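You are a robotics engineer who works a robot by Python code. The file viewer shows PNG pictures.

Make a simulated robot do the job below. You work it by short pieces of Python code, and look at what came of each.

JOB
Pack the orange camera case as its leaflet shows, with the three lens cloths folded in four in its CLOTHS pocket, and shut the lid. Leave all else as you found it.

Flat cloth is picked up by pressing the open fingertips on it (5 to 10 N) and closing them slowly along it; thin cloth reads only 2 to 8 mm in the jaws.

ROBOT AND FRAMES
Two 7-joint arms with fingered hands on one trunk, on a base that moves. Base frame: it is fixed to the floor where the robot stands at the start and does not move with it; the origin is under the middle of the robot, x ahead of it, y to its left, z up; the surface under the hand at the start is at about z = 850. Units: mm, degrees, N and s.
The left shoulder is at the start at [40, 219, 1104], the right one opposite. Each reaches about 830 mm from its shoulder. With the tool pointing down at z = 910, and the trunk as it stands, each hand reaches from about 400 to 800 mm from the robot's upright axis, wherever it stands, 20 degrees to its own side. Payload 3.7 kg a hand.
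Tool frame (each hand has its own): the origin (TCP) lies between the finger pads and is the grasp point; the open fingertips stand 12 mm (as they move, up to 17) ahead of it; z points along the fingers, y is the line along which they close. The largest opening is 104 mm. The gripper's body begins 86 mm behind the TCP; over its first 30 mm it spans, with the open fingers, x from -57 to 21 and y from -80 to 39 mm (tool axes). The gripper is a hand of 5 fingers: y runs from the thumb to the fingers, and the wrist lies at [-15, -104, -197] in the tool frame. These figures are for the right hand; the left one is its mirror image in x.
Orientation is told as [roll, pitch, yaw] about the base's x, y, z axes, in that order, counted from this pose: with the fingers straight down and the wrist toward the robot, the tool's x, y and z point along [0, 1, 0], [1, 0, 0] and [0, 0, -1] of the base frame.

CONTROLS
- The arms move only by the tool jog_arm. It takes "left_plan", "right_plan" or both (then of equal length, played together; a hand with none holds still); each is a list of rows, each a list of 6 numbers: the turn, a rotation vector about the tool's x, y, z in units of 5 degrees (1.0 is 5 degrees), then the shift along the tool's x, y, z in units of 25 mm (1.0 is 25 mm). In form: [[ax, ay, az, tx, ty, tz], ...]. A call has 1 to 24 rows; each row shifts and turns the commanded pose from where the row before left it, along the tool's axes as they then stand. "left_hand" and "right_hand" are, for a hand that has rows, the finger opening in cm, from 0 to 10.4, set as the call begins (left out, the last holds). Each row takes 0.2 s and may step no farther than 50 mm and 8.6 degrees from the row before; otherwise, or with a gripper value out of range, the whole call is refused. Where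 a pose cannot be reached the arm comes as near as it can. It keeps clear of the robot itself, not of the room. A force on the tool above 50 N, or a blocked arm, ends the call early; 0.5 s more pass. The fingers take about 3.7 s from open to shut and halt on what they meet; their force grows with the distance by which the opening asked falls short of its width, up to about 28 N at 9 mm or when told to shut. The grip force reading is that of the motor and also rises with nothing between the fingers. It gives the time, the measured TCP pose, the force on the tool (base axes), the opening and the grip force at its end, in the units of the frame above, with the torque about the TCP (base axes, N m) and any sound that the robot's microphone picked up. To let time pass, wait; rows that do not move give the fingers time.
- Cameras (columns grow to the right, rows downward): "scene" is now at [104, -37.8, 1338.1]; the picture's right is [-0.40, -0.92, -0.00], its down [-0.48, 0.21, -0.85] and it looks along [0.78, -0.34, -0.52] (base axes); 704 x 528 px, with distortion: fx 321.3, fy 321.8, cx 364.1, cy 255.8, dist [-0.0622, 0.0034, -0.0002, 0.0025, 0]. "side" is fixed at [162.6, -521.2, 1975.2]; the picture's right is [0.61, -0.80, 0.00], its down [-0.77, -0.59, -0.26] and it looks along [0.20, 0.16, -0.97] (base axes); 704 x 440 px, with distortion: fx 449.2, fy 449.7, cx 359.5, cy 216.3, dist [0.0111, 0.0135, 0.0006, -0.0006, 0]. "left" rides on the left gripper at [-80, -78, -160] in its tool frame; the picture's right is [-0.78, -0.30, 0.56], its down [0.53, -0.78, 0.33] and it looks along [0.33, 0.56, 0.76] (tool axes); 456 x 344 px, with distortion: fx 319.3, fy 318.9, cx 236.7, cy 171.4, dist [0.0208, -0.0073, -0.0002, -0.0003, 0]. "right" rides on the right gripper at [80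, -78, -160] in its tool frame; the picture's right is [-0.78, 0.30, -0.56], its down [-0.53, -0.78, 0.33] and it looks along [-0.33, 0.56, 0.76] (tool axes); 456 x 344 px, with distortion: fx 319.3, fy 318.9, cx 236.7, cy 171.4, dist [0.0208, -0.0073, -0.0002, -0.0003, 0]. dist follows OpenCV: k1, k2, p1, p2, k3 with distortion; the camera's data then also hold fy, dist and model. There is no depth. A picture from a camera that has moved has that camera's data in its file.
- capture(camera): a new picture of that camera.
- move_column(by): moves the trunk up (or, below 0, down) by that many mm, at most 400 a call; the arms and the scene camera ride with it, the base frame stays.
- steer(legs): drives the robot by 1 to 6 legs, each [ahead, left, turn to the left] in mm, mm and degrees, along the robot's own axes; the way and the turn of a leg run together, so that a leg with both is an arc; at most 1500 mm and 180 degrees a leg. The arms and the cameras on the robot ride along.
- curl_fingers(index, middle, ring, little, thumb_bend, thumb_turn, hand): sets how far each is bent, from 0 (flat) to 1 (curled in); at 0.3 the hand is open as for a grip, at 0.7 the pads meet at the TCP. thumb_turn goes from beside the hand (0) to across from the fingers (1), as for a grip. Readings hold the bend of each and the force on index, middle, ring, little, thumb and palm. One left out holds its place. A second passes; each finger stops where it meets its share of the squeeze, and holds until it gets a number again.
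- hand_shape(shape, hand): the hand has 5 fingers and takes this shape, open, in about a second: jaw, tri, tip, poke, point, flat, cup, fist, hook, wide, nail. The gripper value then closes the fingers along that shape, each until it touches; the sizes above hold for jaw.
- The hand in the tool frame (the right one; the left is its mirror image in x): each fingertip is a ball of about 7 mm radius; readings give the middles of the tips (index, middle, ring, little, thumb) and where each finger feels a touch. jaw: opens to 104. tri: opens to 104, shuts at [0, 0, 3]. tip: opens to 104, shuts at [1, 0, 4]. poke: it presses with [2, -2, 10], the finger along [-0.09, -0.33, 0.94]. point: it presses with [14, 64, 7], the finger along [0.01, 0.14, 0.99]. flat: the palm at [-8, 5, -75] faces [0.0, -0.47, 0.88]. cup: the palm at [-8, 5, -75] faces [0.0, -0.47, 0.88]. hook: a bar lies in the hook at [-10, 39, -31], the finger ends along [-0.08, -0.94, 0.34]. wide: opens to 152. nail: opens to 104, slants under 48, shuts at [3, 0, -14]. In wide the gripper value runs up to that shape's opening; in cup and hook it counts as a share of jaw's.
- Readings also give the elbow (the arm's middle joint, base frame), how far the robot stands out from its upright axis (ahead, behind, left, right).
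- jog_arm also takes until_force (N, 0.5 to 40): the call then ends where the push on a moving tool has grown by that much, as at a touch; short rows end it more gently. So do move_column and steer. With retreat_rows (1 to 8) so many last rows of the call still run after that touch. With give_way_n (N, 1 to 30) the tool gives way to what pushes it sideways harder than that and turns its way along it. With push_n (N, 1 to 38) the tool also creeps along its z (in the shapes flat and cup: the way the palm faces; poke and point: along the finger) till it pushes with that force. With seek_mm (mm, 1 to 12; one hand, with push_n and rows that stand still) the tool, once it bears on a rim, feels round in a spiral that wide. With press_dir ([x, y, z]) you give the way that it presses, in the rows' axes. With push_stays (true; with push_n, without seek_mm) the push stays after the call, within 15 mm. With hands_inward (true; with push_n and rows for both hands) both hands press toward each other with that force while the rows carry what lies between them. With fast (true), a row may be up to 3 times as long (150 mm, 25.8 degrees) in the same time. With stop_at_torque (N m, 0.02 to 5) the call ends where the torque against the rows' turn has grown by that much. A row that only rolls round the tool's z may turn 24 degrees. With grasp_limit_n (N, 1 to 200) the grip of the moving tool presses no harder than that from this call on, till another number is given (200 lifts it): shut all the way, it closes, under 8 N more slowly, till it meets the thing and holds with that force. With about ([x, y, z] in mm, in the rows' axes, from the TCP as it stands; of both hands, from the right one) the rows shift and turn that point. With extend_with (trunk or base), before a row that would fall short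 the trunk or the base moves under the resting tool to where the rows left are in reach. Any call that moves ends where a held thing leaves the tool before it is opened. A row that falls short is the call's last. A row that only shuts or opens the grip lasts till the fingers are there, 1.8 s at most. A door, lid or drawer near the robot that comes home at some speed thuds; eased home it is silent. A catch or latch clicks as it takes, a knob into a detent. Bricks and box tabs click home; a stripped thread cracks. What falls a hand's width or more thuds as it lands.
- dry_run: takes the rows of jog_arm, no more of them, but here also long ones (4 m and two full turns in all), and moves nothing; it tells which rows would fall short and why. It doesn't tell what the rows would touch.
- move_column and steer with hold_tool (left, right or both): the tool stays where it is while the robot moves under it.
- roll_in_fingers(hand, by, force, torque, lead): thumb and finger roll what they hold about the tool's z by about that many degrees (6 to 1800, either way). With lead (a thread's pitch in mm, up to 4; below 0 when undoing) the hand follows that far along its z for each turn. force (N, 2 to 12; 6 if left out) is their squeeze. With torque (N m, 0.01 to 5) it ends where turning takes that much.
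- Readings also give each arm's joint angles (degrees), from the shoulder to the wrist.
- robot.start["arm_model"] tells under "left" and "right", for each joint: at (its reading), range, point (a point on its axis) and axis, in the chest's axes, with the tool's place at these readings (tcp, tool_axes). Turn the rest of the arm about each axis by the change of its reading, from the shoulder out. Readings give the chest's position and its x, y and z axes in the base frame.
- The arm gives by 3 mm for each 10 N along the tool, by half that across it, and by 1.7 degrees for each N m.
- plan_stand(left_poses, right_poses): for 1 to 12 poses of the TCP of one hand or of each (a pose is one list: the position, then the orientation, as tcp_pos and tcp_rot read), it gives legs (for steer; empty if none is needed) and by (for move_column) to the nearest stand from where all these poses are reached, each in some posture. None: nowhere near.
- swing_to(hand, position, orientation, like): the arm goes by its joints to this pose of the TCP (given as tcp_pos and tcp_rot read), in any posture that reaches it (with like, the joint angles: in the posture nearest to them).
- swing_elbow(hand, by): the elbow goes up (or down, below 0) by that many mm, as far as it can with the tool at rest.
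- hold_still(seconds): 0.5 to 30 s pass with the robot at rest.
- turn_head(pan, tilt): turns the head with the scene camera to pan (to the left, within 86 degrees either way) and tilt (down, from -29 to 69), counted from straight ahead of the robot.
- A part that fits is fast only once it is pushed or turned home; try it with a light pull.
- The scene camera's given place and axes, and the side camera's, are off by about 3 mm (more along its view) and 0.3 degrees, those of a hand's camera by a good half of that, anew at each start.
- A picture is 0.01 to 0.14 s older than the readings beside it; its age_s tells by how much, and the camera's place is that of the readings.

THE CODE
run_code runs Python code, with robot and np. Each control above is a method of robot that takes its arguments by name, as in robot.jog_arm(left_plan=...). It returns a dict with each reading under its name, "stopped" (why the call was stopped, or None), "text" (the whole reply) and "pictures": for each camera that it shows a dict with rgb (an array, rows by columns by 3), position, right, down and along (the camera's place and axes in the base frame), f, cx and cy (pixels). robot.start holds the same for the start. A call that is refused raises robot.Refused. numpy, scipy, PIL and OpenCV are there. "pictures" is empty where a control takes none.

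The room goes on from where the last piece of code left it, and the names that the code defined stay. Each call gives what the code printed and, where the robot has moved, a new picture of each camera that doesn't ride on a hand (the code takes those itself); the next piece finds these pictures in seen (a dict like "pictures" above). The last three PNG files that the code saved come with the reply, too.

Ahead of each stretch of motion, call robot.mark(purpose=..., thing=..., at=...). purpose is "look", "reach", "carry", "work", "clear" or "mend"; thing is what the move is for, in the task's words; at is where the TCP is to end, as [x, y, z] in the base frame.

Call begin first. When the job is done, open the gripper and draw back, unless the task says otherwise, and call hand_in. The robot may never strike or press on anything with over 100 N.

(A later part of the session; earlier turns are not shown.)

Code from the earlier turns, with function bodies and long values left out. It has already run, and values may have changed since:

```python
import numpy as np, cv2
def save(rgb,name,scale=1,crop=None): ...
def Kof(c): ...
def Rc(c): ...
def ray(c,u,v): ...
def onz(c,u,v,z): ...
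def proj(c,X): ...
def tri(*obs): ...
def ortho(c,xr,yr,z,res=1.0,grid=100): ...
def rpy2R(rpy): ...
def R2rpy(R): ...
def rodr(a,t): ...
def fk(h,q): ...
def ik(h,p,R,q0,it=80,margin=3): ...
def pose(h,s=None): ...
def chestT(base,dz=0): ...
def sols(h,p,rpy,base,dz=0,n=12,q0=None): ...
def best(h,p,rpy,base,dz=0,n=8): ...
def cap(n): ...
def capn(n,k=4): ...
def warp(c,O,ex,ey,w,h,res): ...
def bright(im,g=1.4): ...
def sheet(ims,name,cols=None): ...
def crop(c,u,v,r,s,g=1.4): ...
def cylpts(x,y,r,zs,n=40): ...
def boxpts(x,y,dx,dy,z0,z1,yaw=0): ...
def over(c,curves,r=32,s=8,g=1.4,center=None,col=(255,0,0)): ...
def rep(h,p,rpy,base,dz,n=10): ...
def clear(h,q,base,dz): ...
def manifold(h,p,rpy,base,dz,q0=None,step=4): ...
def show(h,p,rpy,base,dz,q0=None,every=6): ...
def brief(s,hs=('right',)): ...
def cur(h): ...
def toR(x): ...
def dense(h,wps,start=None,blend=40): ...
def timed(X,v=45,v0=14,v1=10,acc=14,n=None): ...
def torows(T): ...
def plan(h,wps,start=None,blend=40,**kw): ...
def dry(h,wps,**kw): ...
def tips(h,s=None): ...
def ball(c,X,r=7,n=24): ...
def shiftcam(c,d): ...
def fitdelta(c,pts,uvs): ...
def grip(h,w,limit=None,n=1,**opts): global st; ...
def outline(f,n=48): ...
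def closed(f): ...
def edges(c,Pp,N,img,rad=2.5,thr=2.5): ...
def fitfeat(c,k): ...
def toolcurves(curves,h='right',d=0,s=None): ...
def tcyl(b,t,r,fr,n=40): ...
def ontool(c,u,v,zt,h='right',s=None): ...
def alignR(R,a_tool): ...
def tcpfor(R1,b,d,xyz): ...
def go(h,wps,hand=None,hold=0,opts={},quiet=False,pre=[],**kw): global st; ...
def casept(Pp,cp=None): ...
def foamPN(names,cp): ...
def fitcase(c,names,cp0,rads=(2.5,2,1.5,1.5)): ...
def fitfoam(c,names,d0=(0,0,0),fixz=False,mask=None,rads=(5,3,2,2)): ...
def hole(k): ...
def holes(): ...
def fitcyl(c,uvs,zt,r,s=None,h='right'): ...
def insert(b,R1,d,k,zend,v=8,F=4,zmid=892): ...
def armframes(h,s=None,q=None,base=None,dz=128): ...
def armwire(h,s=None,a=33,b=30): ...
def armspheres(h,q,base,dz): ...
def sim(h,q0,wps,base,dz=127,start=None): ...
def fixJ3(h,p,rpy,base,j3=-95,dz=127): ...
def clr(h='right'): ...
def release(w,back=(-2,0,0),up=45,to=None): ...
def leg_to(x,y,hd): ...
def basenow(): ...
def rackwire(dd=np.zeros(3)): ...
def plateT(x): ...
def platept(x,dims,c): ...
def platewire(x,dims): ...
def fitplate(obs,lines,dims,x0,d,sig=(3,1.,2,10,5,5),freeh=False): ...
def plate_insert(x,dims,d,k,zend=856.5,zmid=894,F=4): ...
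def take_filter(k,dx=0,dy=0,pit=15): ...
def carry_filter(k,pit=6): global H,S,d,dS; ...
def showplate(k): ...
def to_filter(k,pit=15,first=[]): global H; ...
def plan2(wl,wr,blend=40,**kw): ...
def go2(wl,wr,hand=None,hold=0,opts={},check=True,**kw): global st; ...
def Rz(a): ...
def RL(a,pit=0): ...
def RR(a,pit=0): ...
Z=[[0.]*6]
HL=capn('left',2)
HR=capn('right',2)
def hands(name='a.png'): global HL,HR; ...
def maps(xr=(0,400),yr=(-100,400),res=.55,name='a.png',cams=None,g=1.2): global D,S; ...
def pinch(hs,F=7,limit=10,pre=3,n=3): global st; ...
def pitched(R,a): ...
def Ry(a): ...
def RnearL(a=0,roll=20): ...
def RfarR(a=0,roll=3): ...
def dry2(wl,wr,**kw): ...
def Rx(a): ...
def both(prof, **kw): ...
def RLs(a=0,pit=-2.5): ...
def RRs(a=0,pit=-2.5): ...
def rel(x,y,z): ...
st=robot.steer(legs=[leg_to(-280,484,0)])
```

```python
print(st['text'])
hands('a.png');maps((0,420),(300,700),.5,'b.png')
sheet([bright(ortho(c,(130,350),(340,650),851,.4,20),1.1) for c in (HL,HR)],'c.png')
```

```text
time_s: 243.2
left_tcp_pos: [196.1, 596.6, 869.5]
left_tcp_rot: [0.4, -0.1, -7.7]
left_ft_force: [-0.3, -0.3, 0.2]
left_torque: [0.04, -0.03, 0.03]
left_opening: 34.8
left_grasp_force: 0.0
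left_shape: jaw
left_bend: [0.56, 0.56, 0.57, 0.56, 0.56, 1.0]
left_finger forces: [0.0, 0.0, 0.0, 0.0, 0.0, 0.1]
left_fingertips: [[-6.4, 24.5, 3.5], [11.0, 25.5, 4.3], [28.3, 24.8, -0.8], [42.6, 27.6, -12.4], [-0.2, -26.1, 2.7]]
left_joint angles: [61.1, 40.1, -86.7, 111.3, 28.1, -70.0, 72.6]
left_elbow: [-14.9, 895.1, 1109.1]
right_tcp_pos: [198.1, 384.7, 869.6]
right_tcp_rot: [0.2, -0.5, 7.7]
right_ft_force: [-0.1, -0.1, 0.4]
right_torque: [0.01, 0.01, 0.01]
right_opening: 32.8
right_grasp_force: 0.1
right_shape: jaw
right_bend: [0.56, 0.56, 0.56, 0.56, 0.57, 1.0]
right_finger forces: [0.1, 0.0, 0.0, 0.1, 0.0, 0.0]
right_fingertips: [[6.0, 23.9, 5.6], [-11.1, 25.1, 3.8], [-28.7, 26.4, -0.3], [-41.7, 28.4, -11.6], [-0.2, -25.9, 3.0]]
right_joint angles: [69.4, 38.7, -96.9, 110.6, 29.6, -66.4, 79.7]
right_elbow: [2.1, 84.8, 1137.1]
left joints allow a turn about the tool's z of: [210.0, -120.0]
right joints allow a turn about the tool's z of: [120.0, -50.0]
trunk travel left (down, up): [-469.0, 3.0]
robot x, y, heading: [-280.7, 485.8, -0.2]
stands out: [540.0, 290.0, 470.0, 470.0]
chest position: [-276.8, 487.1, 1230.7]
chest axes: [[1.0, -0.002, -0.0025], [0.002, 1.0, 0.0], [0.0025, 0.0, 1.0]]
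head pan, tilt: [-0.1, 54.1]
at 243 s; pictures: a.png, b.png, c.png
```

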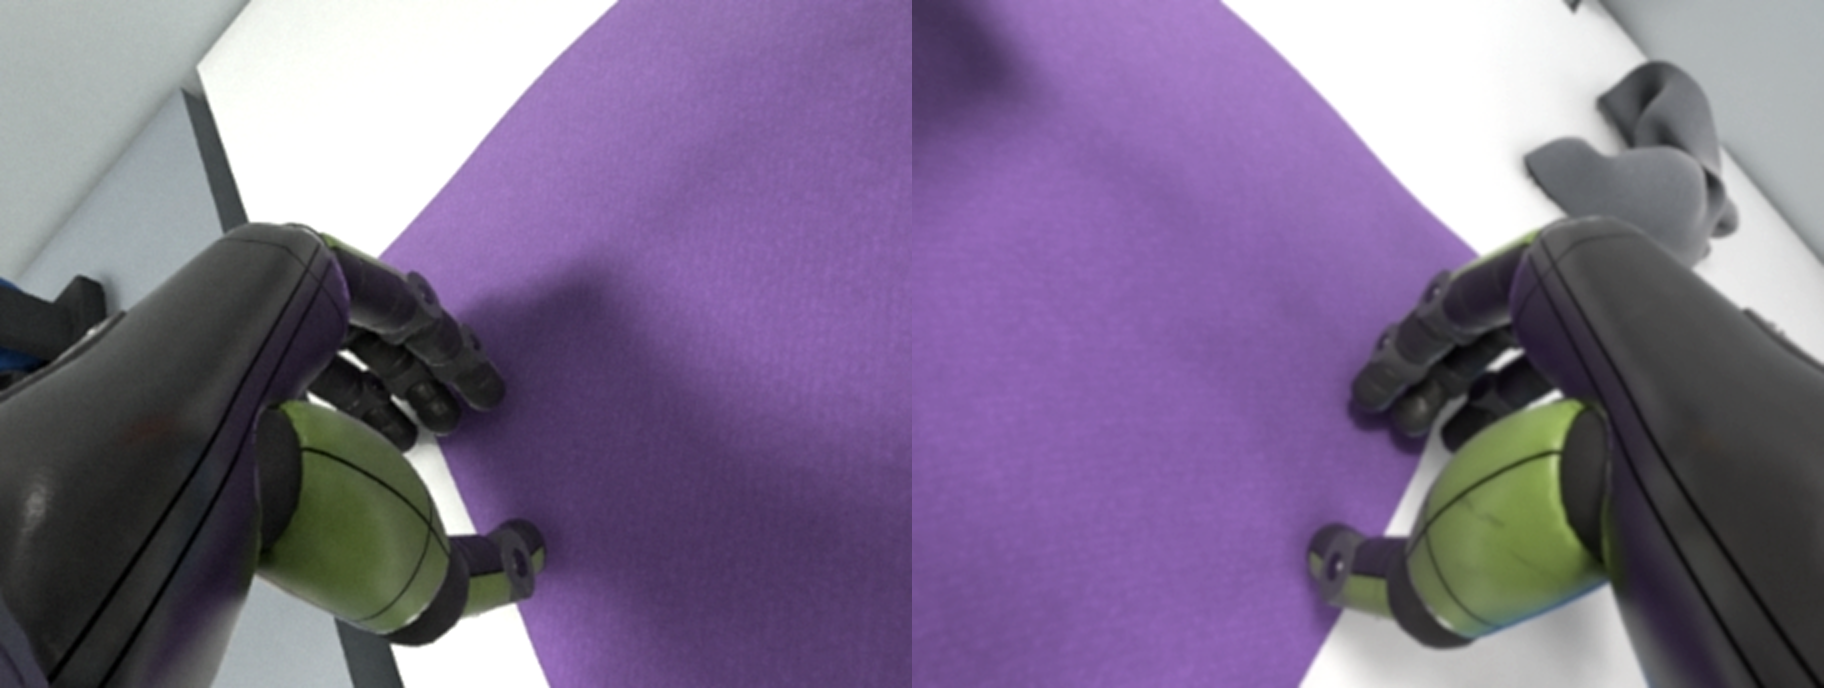

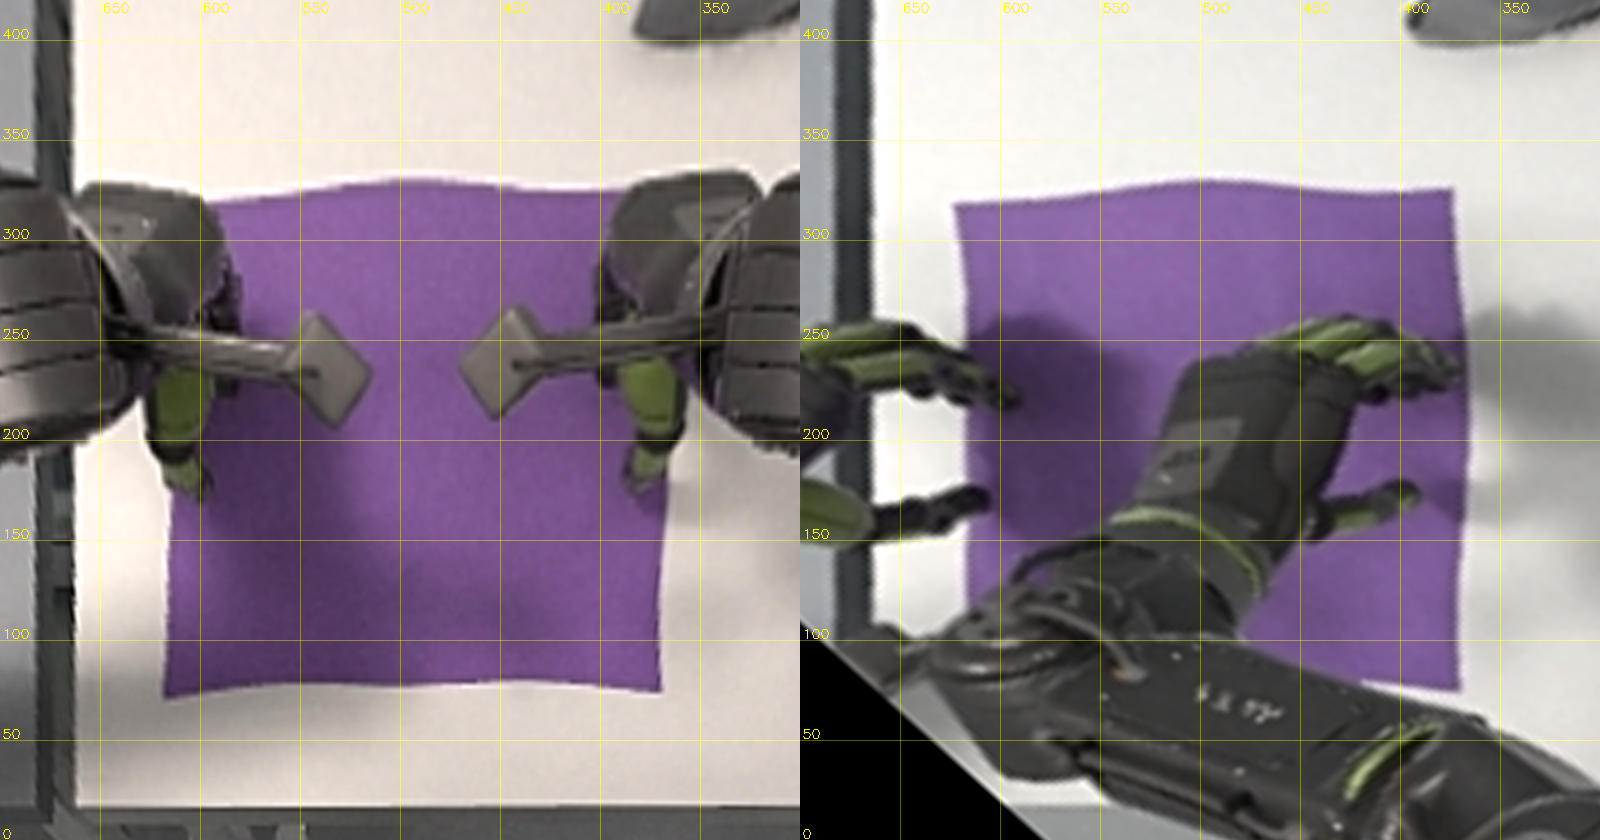

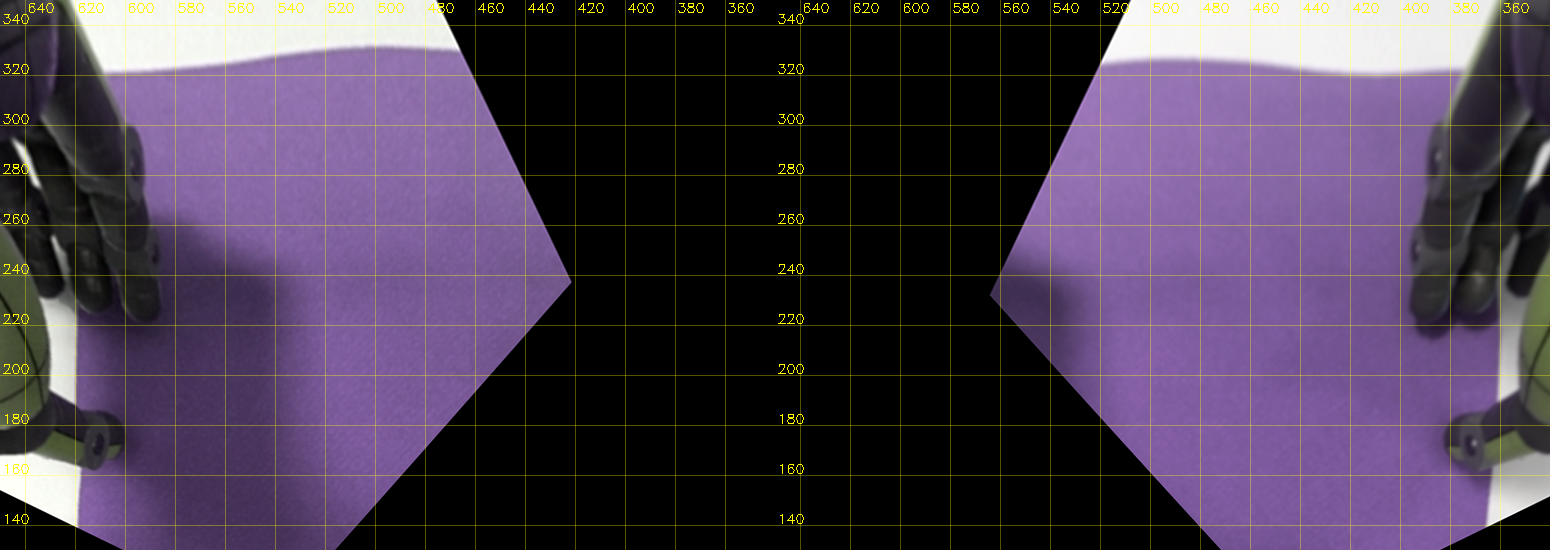

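```python
def tq(s,h): return np.array(s[h+'_torque'],float)
def cop(h,t0,f0,s=None):
    s=s or st;t=tq(s,h)-t0;f=np.array(s[h+'_ft_force'])-f0;p,R=pose(h,s)
    z=-.011
    x=(z*f[0]-t[1])/f[2];y=(t[0]+z*f[1])/f[2]
    return (R.T@np.array([x,y,0])*1000).round(1),f.round(1)
def zero(hs,n=8):
    ss=[robot.capture(camera='left') for i in range(n)]
    if 'left_torque' not in ss[0]: return {h:(tq(st,h),np.array(st[h+'_ft_force'])) for h in hs}
    return {h:(np.mean([tq(s,h) for s in ss],0),np.mean([s[h+'_ft_force'] for s in ss],0)) for h in hs}
print(list(robot.capture(camera='left').keys()))
Z0=zero(('left','right'));print(Z0)
st=robot.jog_arm(push_n=9,left_plan=Z*6,right_plan=Z*6);brief(st,('left','right'))
for h in ('left','right'): print(h,st[h+'_torque'],cop(h,*Z0[h]),st[h+'_fingertips'])
```

```text
['stopped', 'text', 'taken', 'pictures']
{'left': (array([ 0., -0.,  0.]), array([-0.3, -0.3,  0.2])), 'right': (array([0., 0., 0.]), array([-0.1, -0.1,  0.4]))}
t 244.9 stopped: None base [-280.7, 485.8, -0.2] chest [-278.7, 487.0, 1230.8]
  left [198.0, 596.3, 861.2] [0.3, -0.5, -7.8] F [1.3, -0.9, 8.5] open 33.6 grip 4.4 
    q [60.0, 39.7, -86.8, 109.8, 26.8, -68.6, 72.7] el [-16.0, 893.0, 1104.1] ff [0.3, 0.1, 0.0, 0.0, 0.0, 0.0]
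  right [198.8, 385.2, 860.5] [0.3, -0.5, 7.8] F [-0.6, -0.9, 9.9] open 36.8 grip 0.0 
    q [68.2, 38.1, -97.0, 108.9, 28.8, -65.2, 79.5] el [1.1, 87.0, 1132.0] ff [0.0, 0.0, 0.0, 0.0, 0.6, 0.1]
   ["left joints allow a turn about the tool's z of: [50.0, -120.0]", "right joints allow a turn about the tool's z of: [120.0, -50.0]"]
left [0.02, -0.19, 0.02] (array([ 0.7, 17.2,  0.2]), array([ 1.6, -0.6,  8.3])) [[-5.7, 22.8, 2.9], [10.6, 23.1, 2.9], [27.9, 21.8, -0.2], [42.9, 23.3, -12.3], [-0.3, -19.2, 1.3]]
right [0.0, 0.29, 0.06] (array([  3.8, -28.6,  -0.2]), array([-0.5, -0.8,  9.5])) [[6.8, 24.7, 3.9], [-11.1, 25.1, 3.8], [-27.7, 25.2, -0.4], [-41.7, 28.4, -11.6], [-0.8, -27.6, 2.8]]
at 245 s; pictures: scene, side
```

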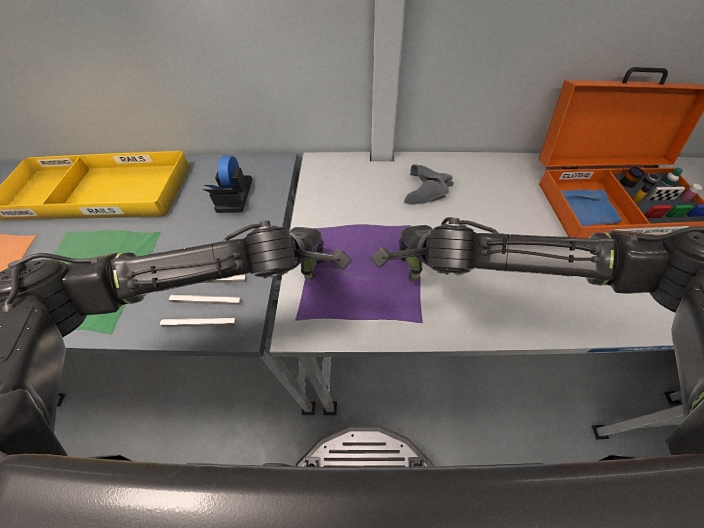

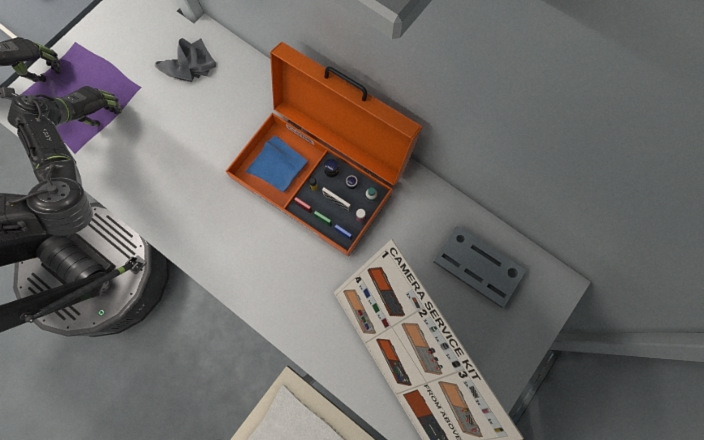

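```python
st=robot.jog_arm(push_n=9,left_plan=[[-.5/5,0,0,0,0,0]]+Z*3,right_plan=[[1.3/5,0,0,0,0,0]]+Z*3);brief(st,('left','right'))
for h in ('left','right'): print(h,st[h+'_torque'],cop(h,*Z0[h]),st[h+'_fingertips'])
```

```text
t 246.6 stopped: None base [-280.7, 485.8, -0.2] chest [-278.3, 486.9, 1230.8]
  left [198.3, 596.2, 861.7] [0.2, -1.1, -7.8] F [1.9, -0.7, 9.6] open 27.2 grip 0.6 
    q [59.7, 39.9, -86.8, 110.2, 25.9, -68.4, 73.1] el [-17.0, 893.9, 1103.0] ff [0.0, 0.0, 0.1, 0.1, 2.8, 0.0]
  right [200.1, 385.5, 860.2] [0.2, 0.2, 7.9] F [-0.2, -0.6, 8.8] open 35.6 grip 0.1 
    q [68.5, 37.9, -96.9, 108.3, 29.9, -65.2, 78.7] el [3.0, 88.0, 1132.9] ff [0.0, 0.1, 0.0, 0.0, 0.1, 0.0]
   ["left joints allow a turn about the tool's z of: [50.0, -120.0]", "right joints allow a turn about the tool's z of: [120.0, -40.0]"]
left [0.01, 0.02, 0.03] (array([-3.8, -7.4, -0.2]), array([ 2.2, -0.4,  9.4])) [[-6.0, 20.9, 4.6], [11.2, 20.2, 2.7], [28.1, 15.0, -0.3], [43.3, 17.5, -12.8], [0.0, -18.1, 1.5]]
right [0.1, -0.18, -0.02] (array([ 8.1, 24.1, -0.1]), array([-0.1, -0.5,  8.4])) [[5.6, 23.8, 3.6], [-11.1, 25.1, 3.8], [-27.7, 25.2, -0.4], [-41.7, 28.4, -11.6], [1.2, -25.4, 3.2]]
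at 247 s; pictures: scene, side
```

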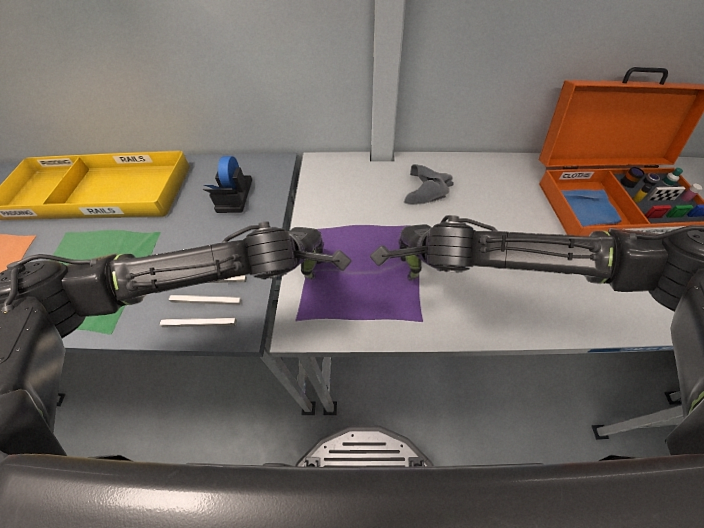

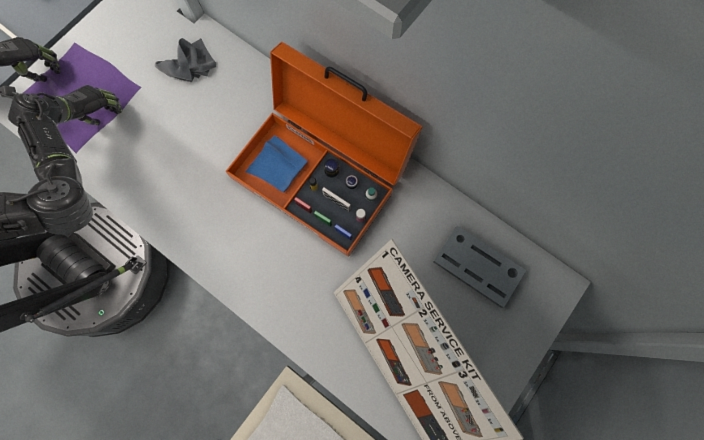

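```python
robot.mark(purpose='work',thing='purple lens cloth (first fold)',at=[198,596,861])
st=robot.jog_arm(push_n=9,left_plan=Z*2,right_plan=[[-.65/5,0,0,0,0,0]]+Z)
for h in ('left','right'): print(h,st[h+'_tcp_rot'],st[h+'_torque'],cop(h,*Z0[h]),st[h+'_fingertips'])
st=robot.jog_arm(push_n=9,grasp_limit_n=10,left_plan=Z*3,right_plan=Z*3,left_hand=0,right_hand=0);brief(st,('left','right'))
for h in ('left','right'): print(h,st[h+'_torque'],cop(h,*Z0[h]),st[h+'_fingertips'])
hands('a.png');maps((0,420),(300,700),.5,'b.png')
```

```text
left [0.1, -1.1, -7.8] [0.01, -0.03, 0.03] (array([-2.8, -2.1, -0. ]), array([ 1.8, -0.9,  8.1])) [[-6.0, 20.9, 4.6], [11.2, 20.2, 2.7], [28.1, 15.0, -0.3], [43.3, 17.5, -12.8], [0.0, -18.1, 1.5]]
right [0.3, 0.0, 7.9] [0.0, 0.06, -0.02] (array([-1.2, -6.2, -0. ]), array([0.6, 0.8, 9.4])) [[6.5, 25.3, 3.7], [-11.1, 25.1, 3.8], [-27.7, 25.2, -0.4], [-41.7, 28.4, -11.6], [0.2, -25.2, 3.3]]
t 250.2 stopped: None base [-280.7, 485.8, -0.2] chest [-278.8, 486.9, 1230.8]
  left [198.1, 595.6, 860.3] [0.1, -1.2, -7.8] F [0.9, -1.6, 10.2] open 8.4 grip 10.1 
    q [59.5, 39.8, -86.7, 110.0, 25.6, -68.1, 73.1] el [-18.1, 894.0, 1101.9] ff [0.0, 0.1, 0.0, 0.1, 0.0, 0.1]
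  right [198.4, 385.3, 860.9] [0.3, 0.2, 8.0] F [-0.7, 0.2, 9.9] open 0.0 grip 10.1 
    q [68.4, 38.0, -96.8, 108.6, 29.8, -65.2, 78.7] el [2.0, 88.1, 1132.9] ff [0.1, 0.0, 0.0, 0.0, 0.5, 0.0]
   ["left joints allow a turn about the tool's z of: [50.0, -120.0]", "right joints allow a turn about the tool's z of: [120.0, -40.0]"]
left [-0.03, -0.07, 0.04] (array([-5.2,  3.4,  0.1]), array([ 1.2, -1.3, 10. ])) [[-5.8, 7.0, 2.3], [11.4, 7.0, 2.4], [27.0, 7.4, 0.0], [43.1, 9.5, -12.0], [-0.3, -1.6, 0.1]]
right [-0.04, 0.09, 0.01] (array([-4.5, -8.4,  0. ]), array([-0.6,  0.3,  9.5])) [[6.7, 3.6, 4.0], [-10.4, 4.3, 4.0], [-28.4, 0.4, 0.5], [-42.0, 1.4, -11.3], [0.7, -10.1, 3.8]]
at 250 s; pictures: scene, side, a.png, b.png
```

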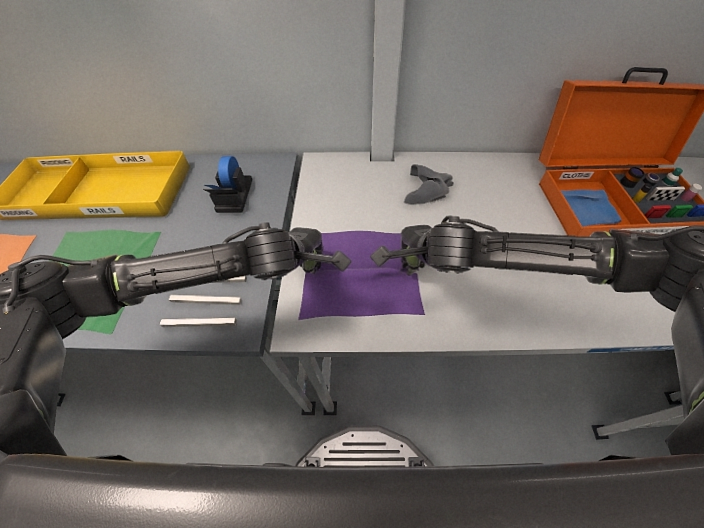

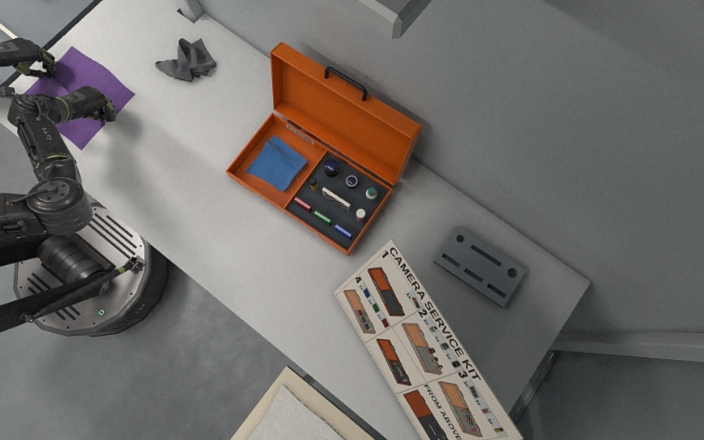

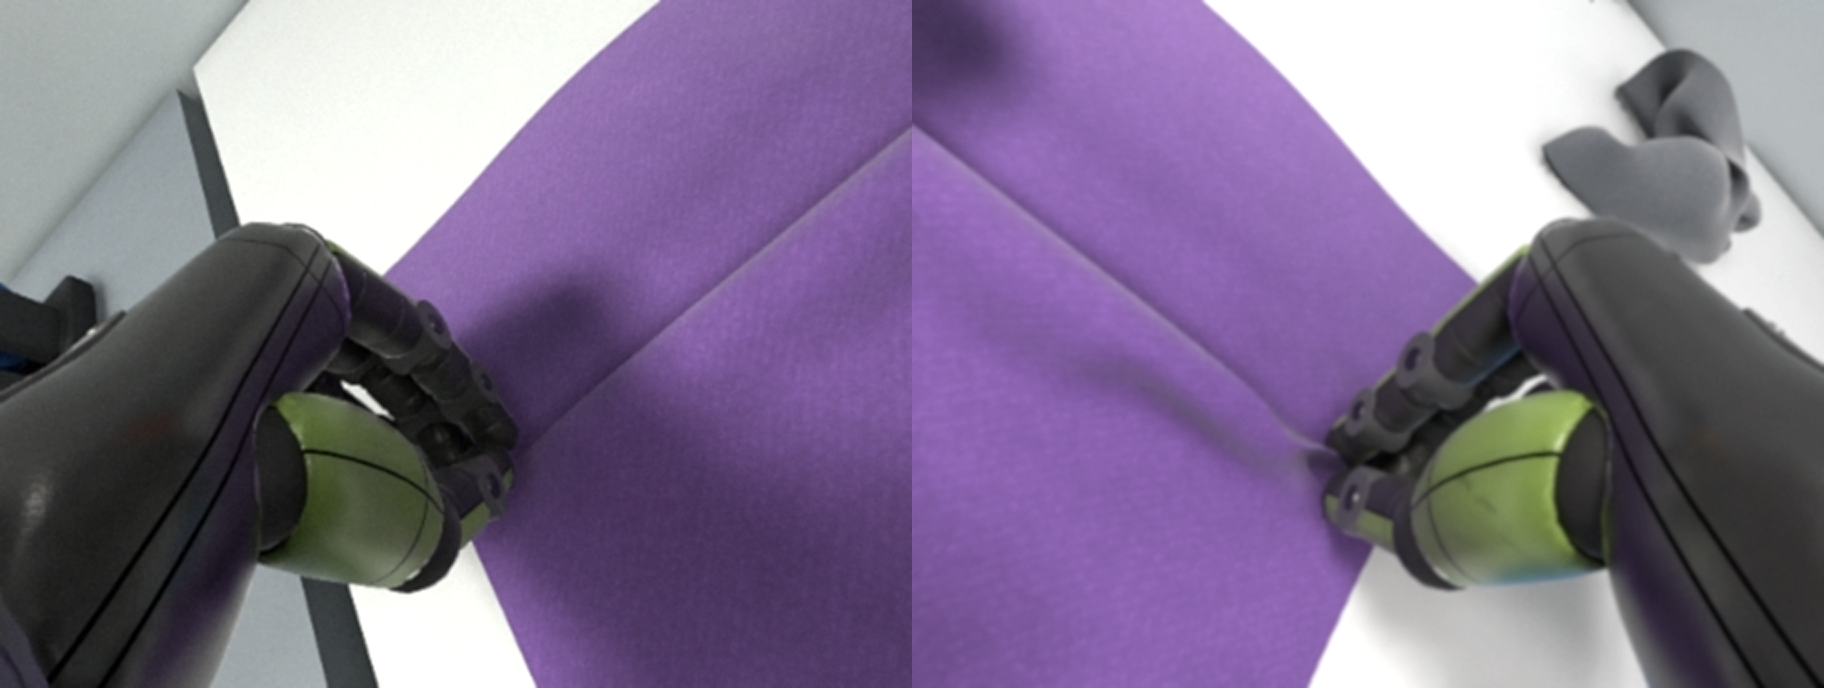

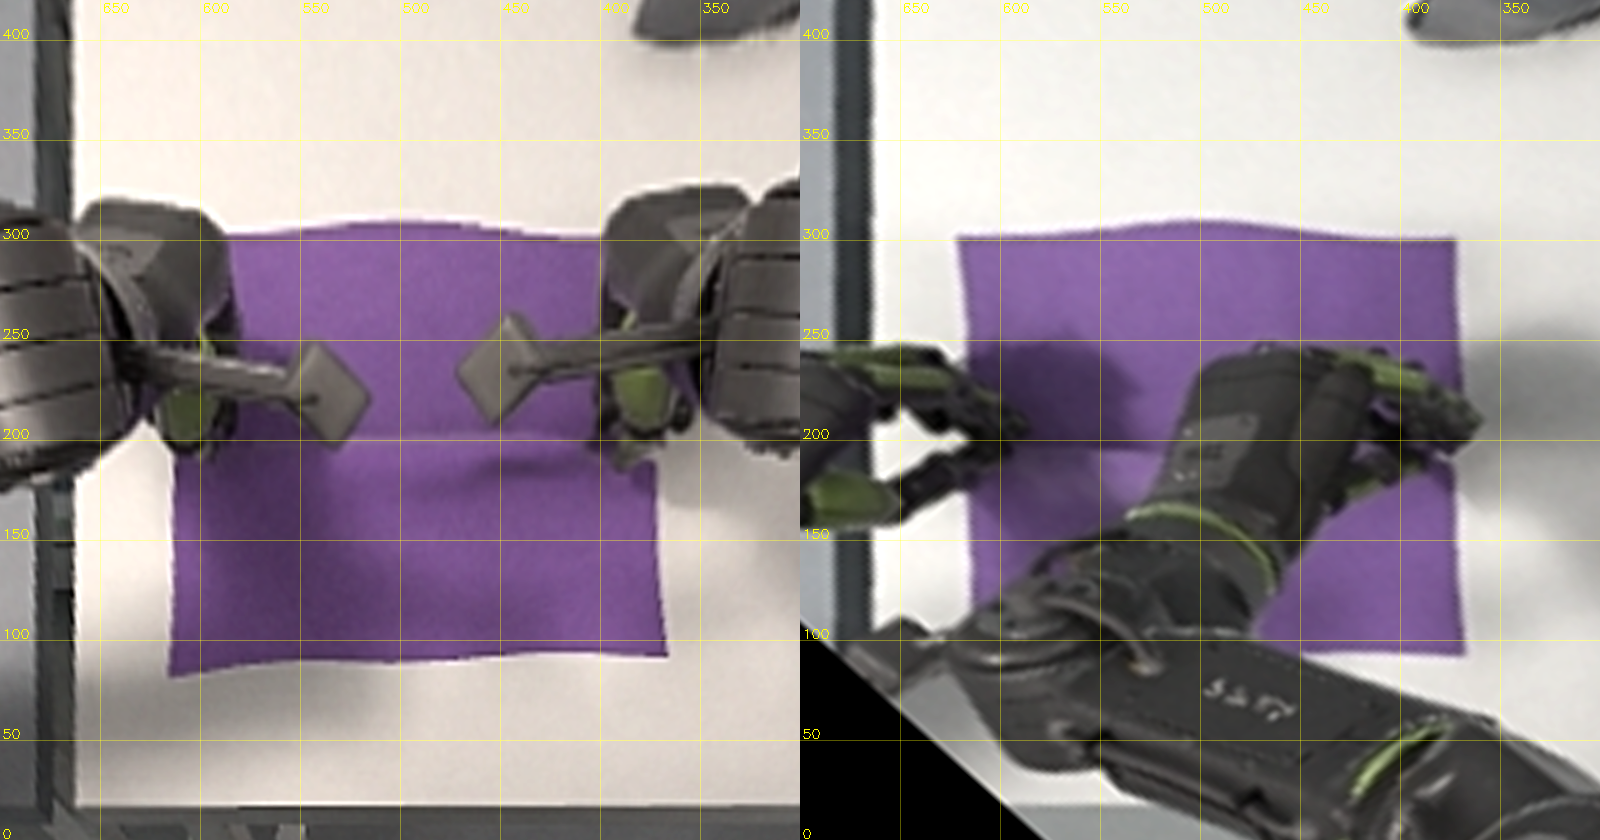

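```python
pl,_=pose('left');pr,_=pose('right')
go2([(pl+[0,0,30],None)],[(pr+[0,0,30],None)],v=7,v0=3,v1=7)
print(st['left_fingertips'],st['right_fingertips'])
hands('a.png');maps((0,420),(300,700),.5,'b.png')
```

```text
t 251.5 stopped: stopped in row 4 (left hand): the held thing left the tool; the commanded pose is now the measured one base [-280.7, 485.8, -0.2] chest [-276.7, 487.0, 1230.5]
  left [195.8, 597.3, 875.1] [0.3, -0.5, -7.7] F [0.1, -0.1, -0.4] open 0.0 grip 1.4 
    q [60.8, 40.5, -85.7, 112.2, 28.0, -70.6, 72.3] el [-17.0, 896.9, 1109.0] ff [0.0, 0.0, 0.0, 0.1, 0.1, 0.0]
  right [198.5, 384.6, 877.9] [0.2, 0.3, 7.9] F [0.2, -0.4, -0.1] open 0.0 grip 10.1 
    q [69.9, 38.9, -95.6, 110.8, 32.0, -67.2, 77.9] el [1.8, 83.9, 1139.9] ff [0.0, 0.0, 0.1, 0.0, 0.0, 0.0]
   ["left joints allow a turn about the tool's z of: [210.0, -120.0]", "right joints allow a turn about the tool's z of: [120.0, -50.0]", 'stopped in row 4 (left hand): the held thing left the tool; the commanded pose is now the measured one']
   err [array([ -2.3,   1.7, -15.2]), array([  0.1,  -0.7, -13. ])] 5 rows
[[-6.4, 7.9, 4.7], [10.9, 5.4, 3.7], [27.5, 3.0, -0.1], [41.4, 5.0, -11.8], [0.2, -5.4, 1.9]] [[7.2, 2.7, 4.9], [-11.6, 4.1, 4.9], [-28.4, 0.4, 0.5], [-42.0, 1.4, -11.3], [1.1, -10.7, 3.6]]
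at 251 s; pictures: scene, side, a.png, b.png
```

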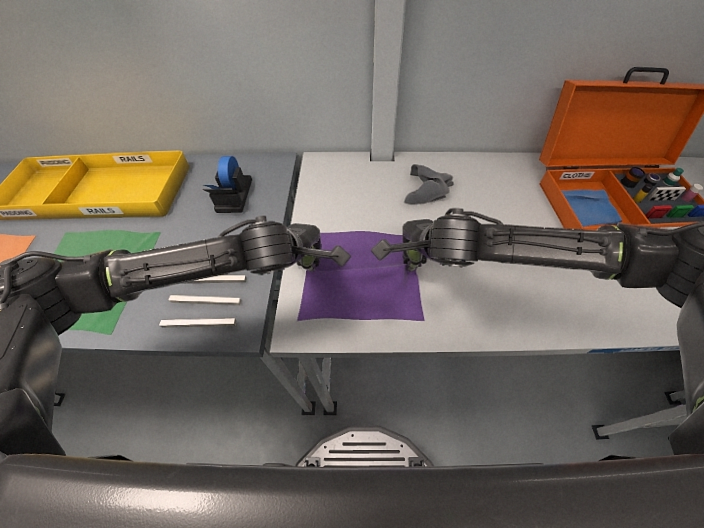

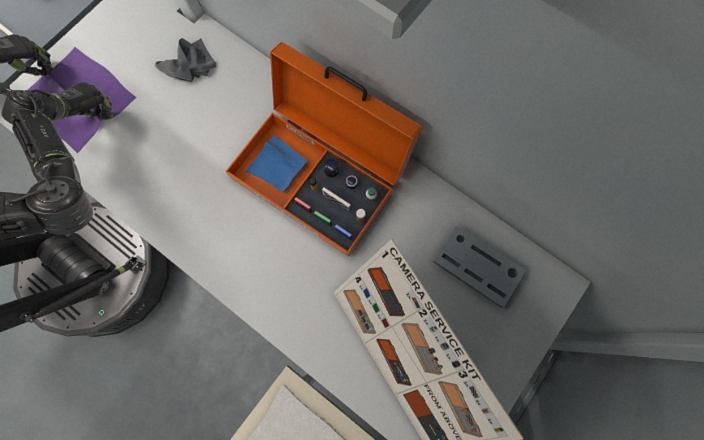

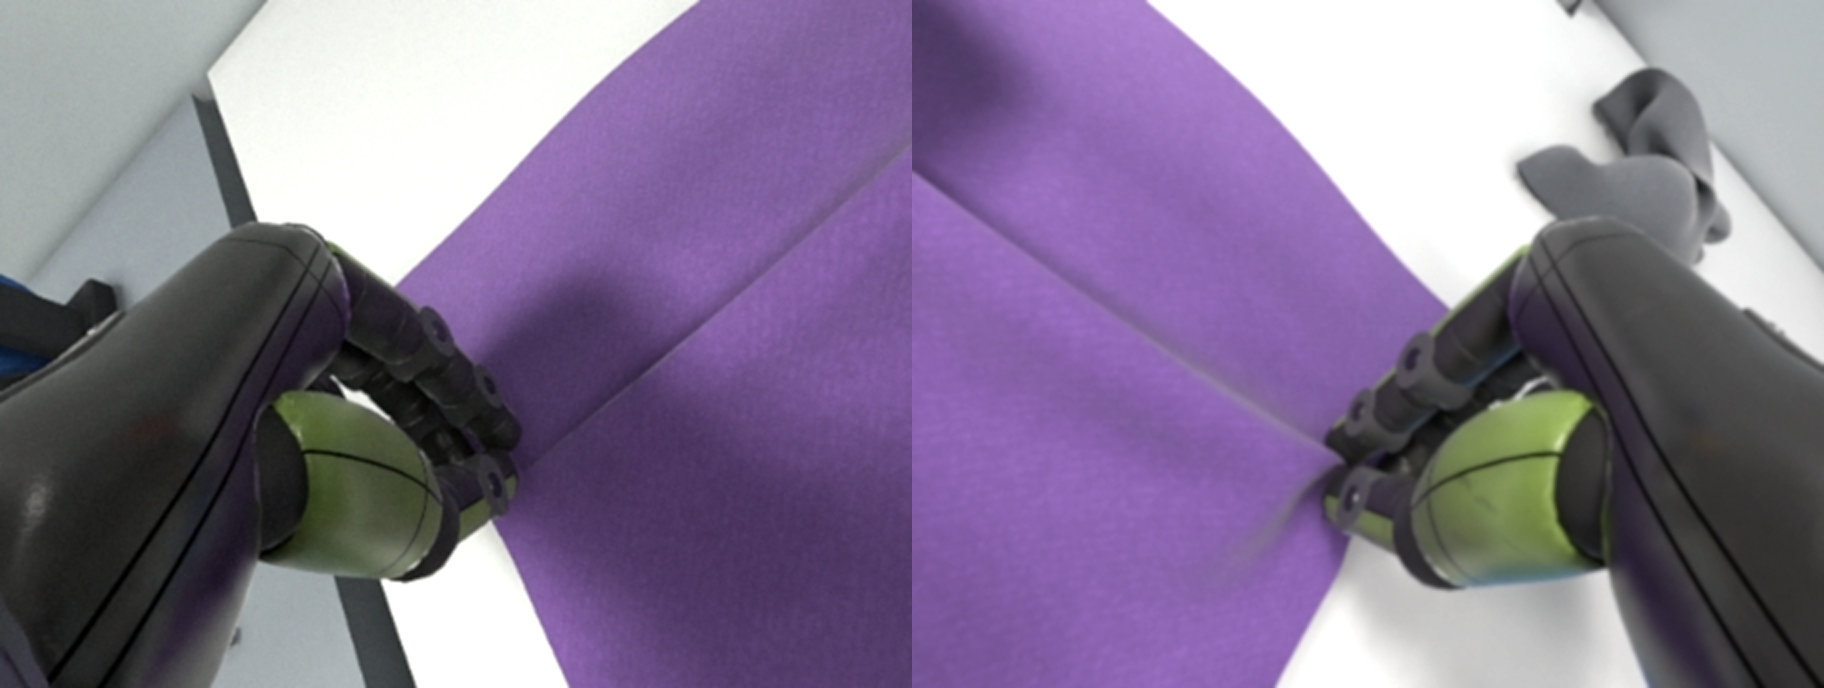

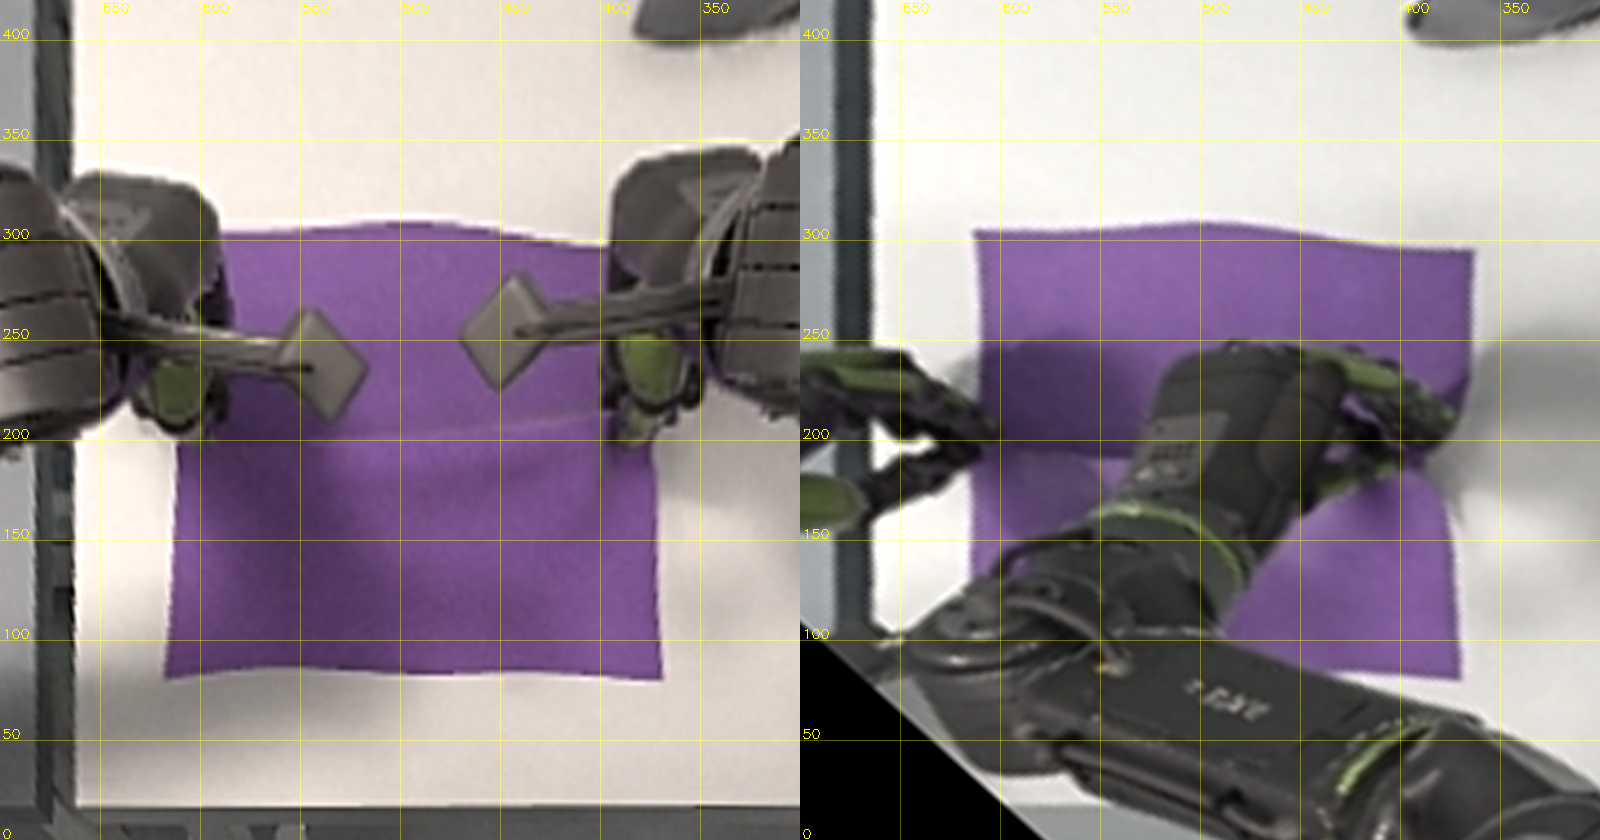

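```python
robot.mark(purpose='mend',thing='purple lens cloth (left pinch slipped)',at=[197,595,862])
st=robot.jog_arm(left_plan=Z,left_hand=2.8);print(st['left_fingertips'],st['left_opening'])
go('left',[((197.5,595,865),RLs(0,-.8))],v=6)
Z0=zero(('left',))
st=robot.jog_arm(push_n=5,left_plan=Z*4);h='left';print(st[h+'_tcp_pos'],st[h+'_tcp_rot'],st[h+'_torque'],cop(h,*Z0[h]),st[h+'_fingertips'],st['left_opening'])
hands('a.png')
```

```text
[[-6.2, 21.2, 4.3], [9.9, 21.3, 4.2], [28.9, 21.9, 0.2], [42.3, 24.6, -11.5], [0.2, -22.0, 3.5]] 28.0
t 253.3 stopped: None base [-280.7, 485.8, -0.2] chest [-276.5, 486.9, 1230.5]
  left [197.0, 594.9, 864.3] [-0.2, -0.6, -8.2] F [0.1, -0.4, 0.4] open 28.4 grip 0.0 
    q [59.6, 40.1, -86.0, 110.8, 26.9, -68.7, 72.2] el [-18.1, 895.0, 1103.1] ff [0.0, 0.1, 0.1, 0.2, 0.1, 0.0]
   ["left joints allow a turn about the tool's z of: [210.0, -120.0]"]
   err [-0.5 -0.1 -0.7] 2 rows
[197.2, 594.3, 862.3] [-0.2, -0.6, -8.3] [0.07, 0.11, 0.02] (array([  0.6, -16.7,  -0.2]), array([-0.7,  0.6,  4.4])) [[-6.2, 21.2, 4.3], [9.9, 21.3, 4.2], [28.9, 21.9, 0.2], [42.3, 24.6, -11.5], [-0.2, -23.1, 2.6]] 28.8
at 254 s; pictures: scene, side, a.png
```

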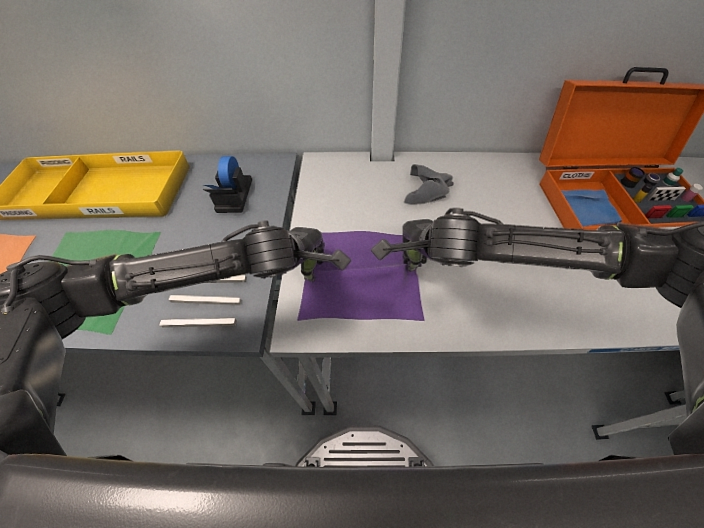

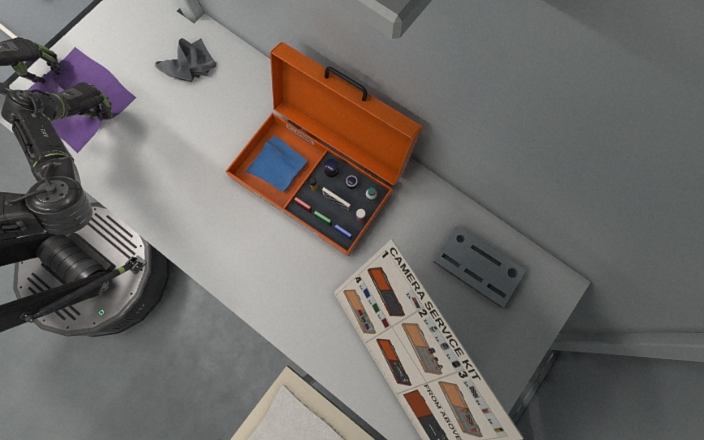

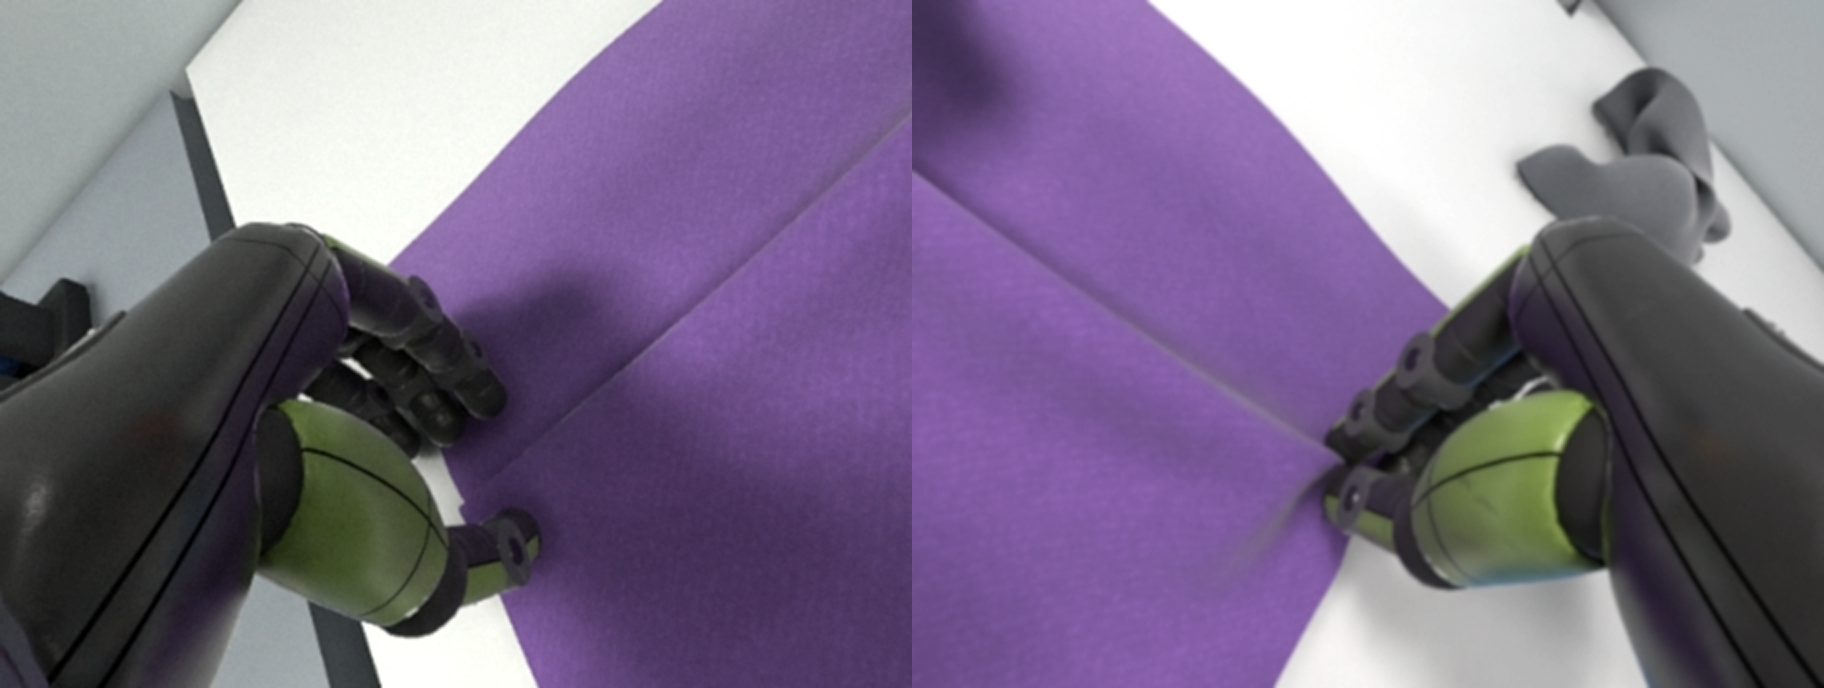

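```python
st=robot.jog_arm(push_n=6,grasp_limit_n=10,left_plan=[[.35/5,0,0,0,0,0]]+Z*3,left_hand=0);brief(st,('left','right'))
h='left';print(st[h+'_torque'],cop(h,*Z0[h]),st[h+'_fingertips'])
hands('a.png');maps((0,420),(300,700),.5,'b.png')
```

```text
t 255.6 stopped: None base [-280.7, 485.8, -0.2] chest [-277.1, 487.1, 1230.8]
  left [198.0, 594.0, 862.7] [-0.3, -0.8, -8.3] F [-0.4, -0.3, 6.8] open 0.0 grip 0.1 
    q [59.3, 40.0, -85.9, 110.3, 26.6, -68.3, 72.1] el [-17.9, 893.9, 1101.9] ff [0.0, 0.0, 0.0, 0.0, 0.6, 0.0]
  right [198.6, 384.5, 877.8] [0.2, 0.4, 7.9] F [0.1, -0.2, -0.2] open 0.0 grip 10.0 
    q [69.9, 38.8, -95.6, 110.7, 32.0, -67.1, 77.8] el [3.1, 84.1, 1139.9] ff [0.0, 0.1, 0.0, 0.1, 0.1, 0.0]
   ["left joints allow a turn about the tool's z of: [210.0, -120.0]"]
[0.1, 0.09, 0.03] (array([ 6.3, -9.5, -0.2]), array([-0.5,  0.1,  6.4])) [[-5.5, 3.3, 4.3], [10.4, 4.7, 4.2], [27.5, 0.7, 0.1], [43.0, 6.6, -11.7], [0.3, -12.2, 3.4]]
at 256 s; pictures: scene, side, a.png, b.png
```

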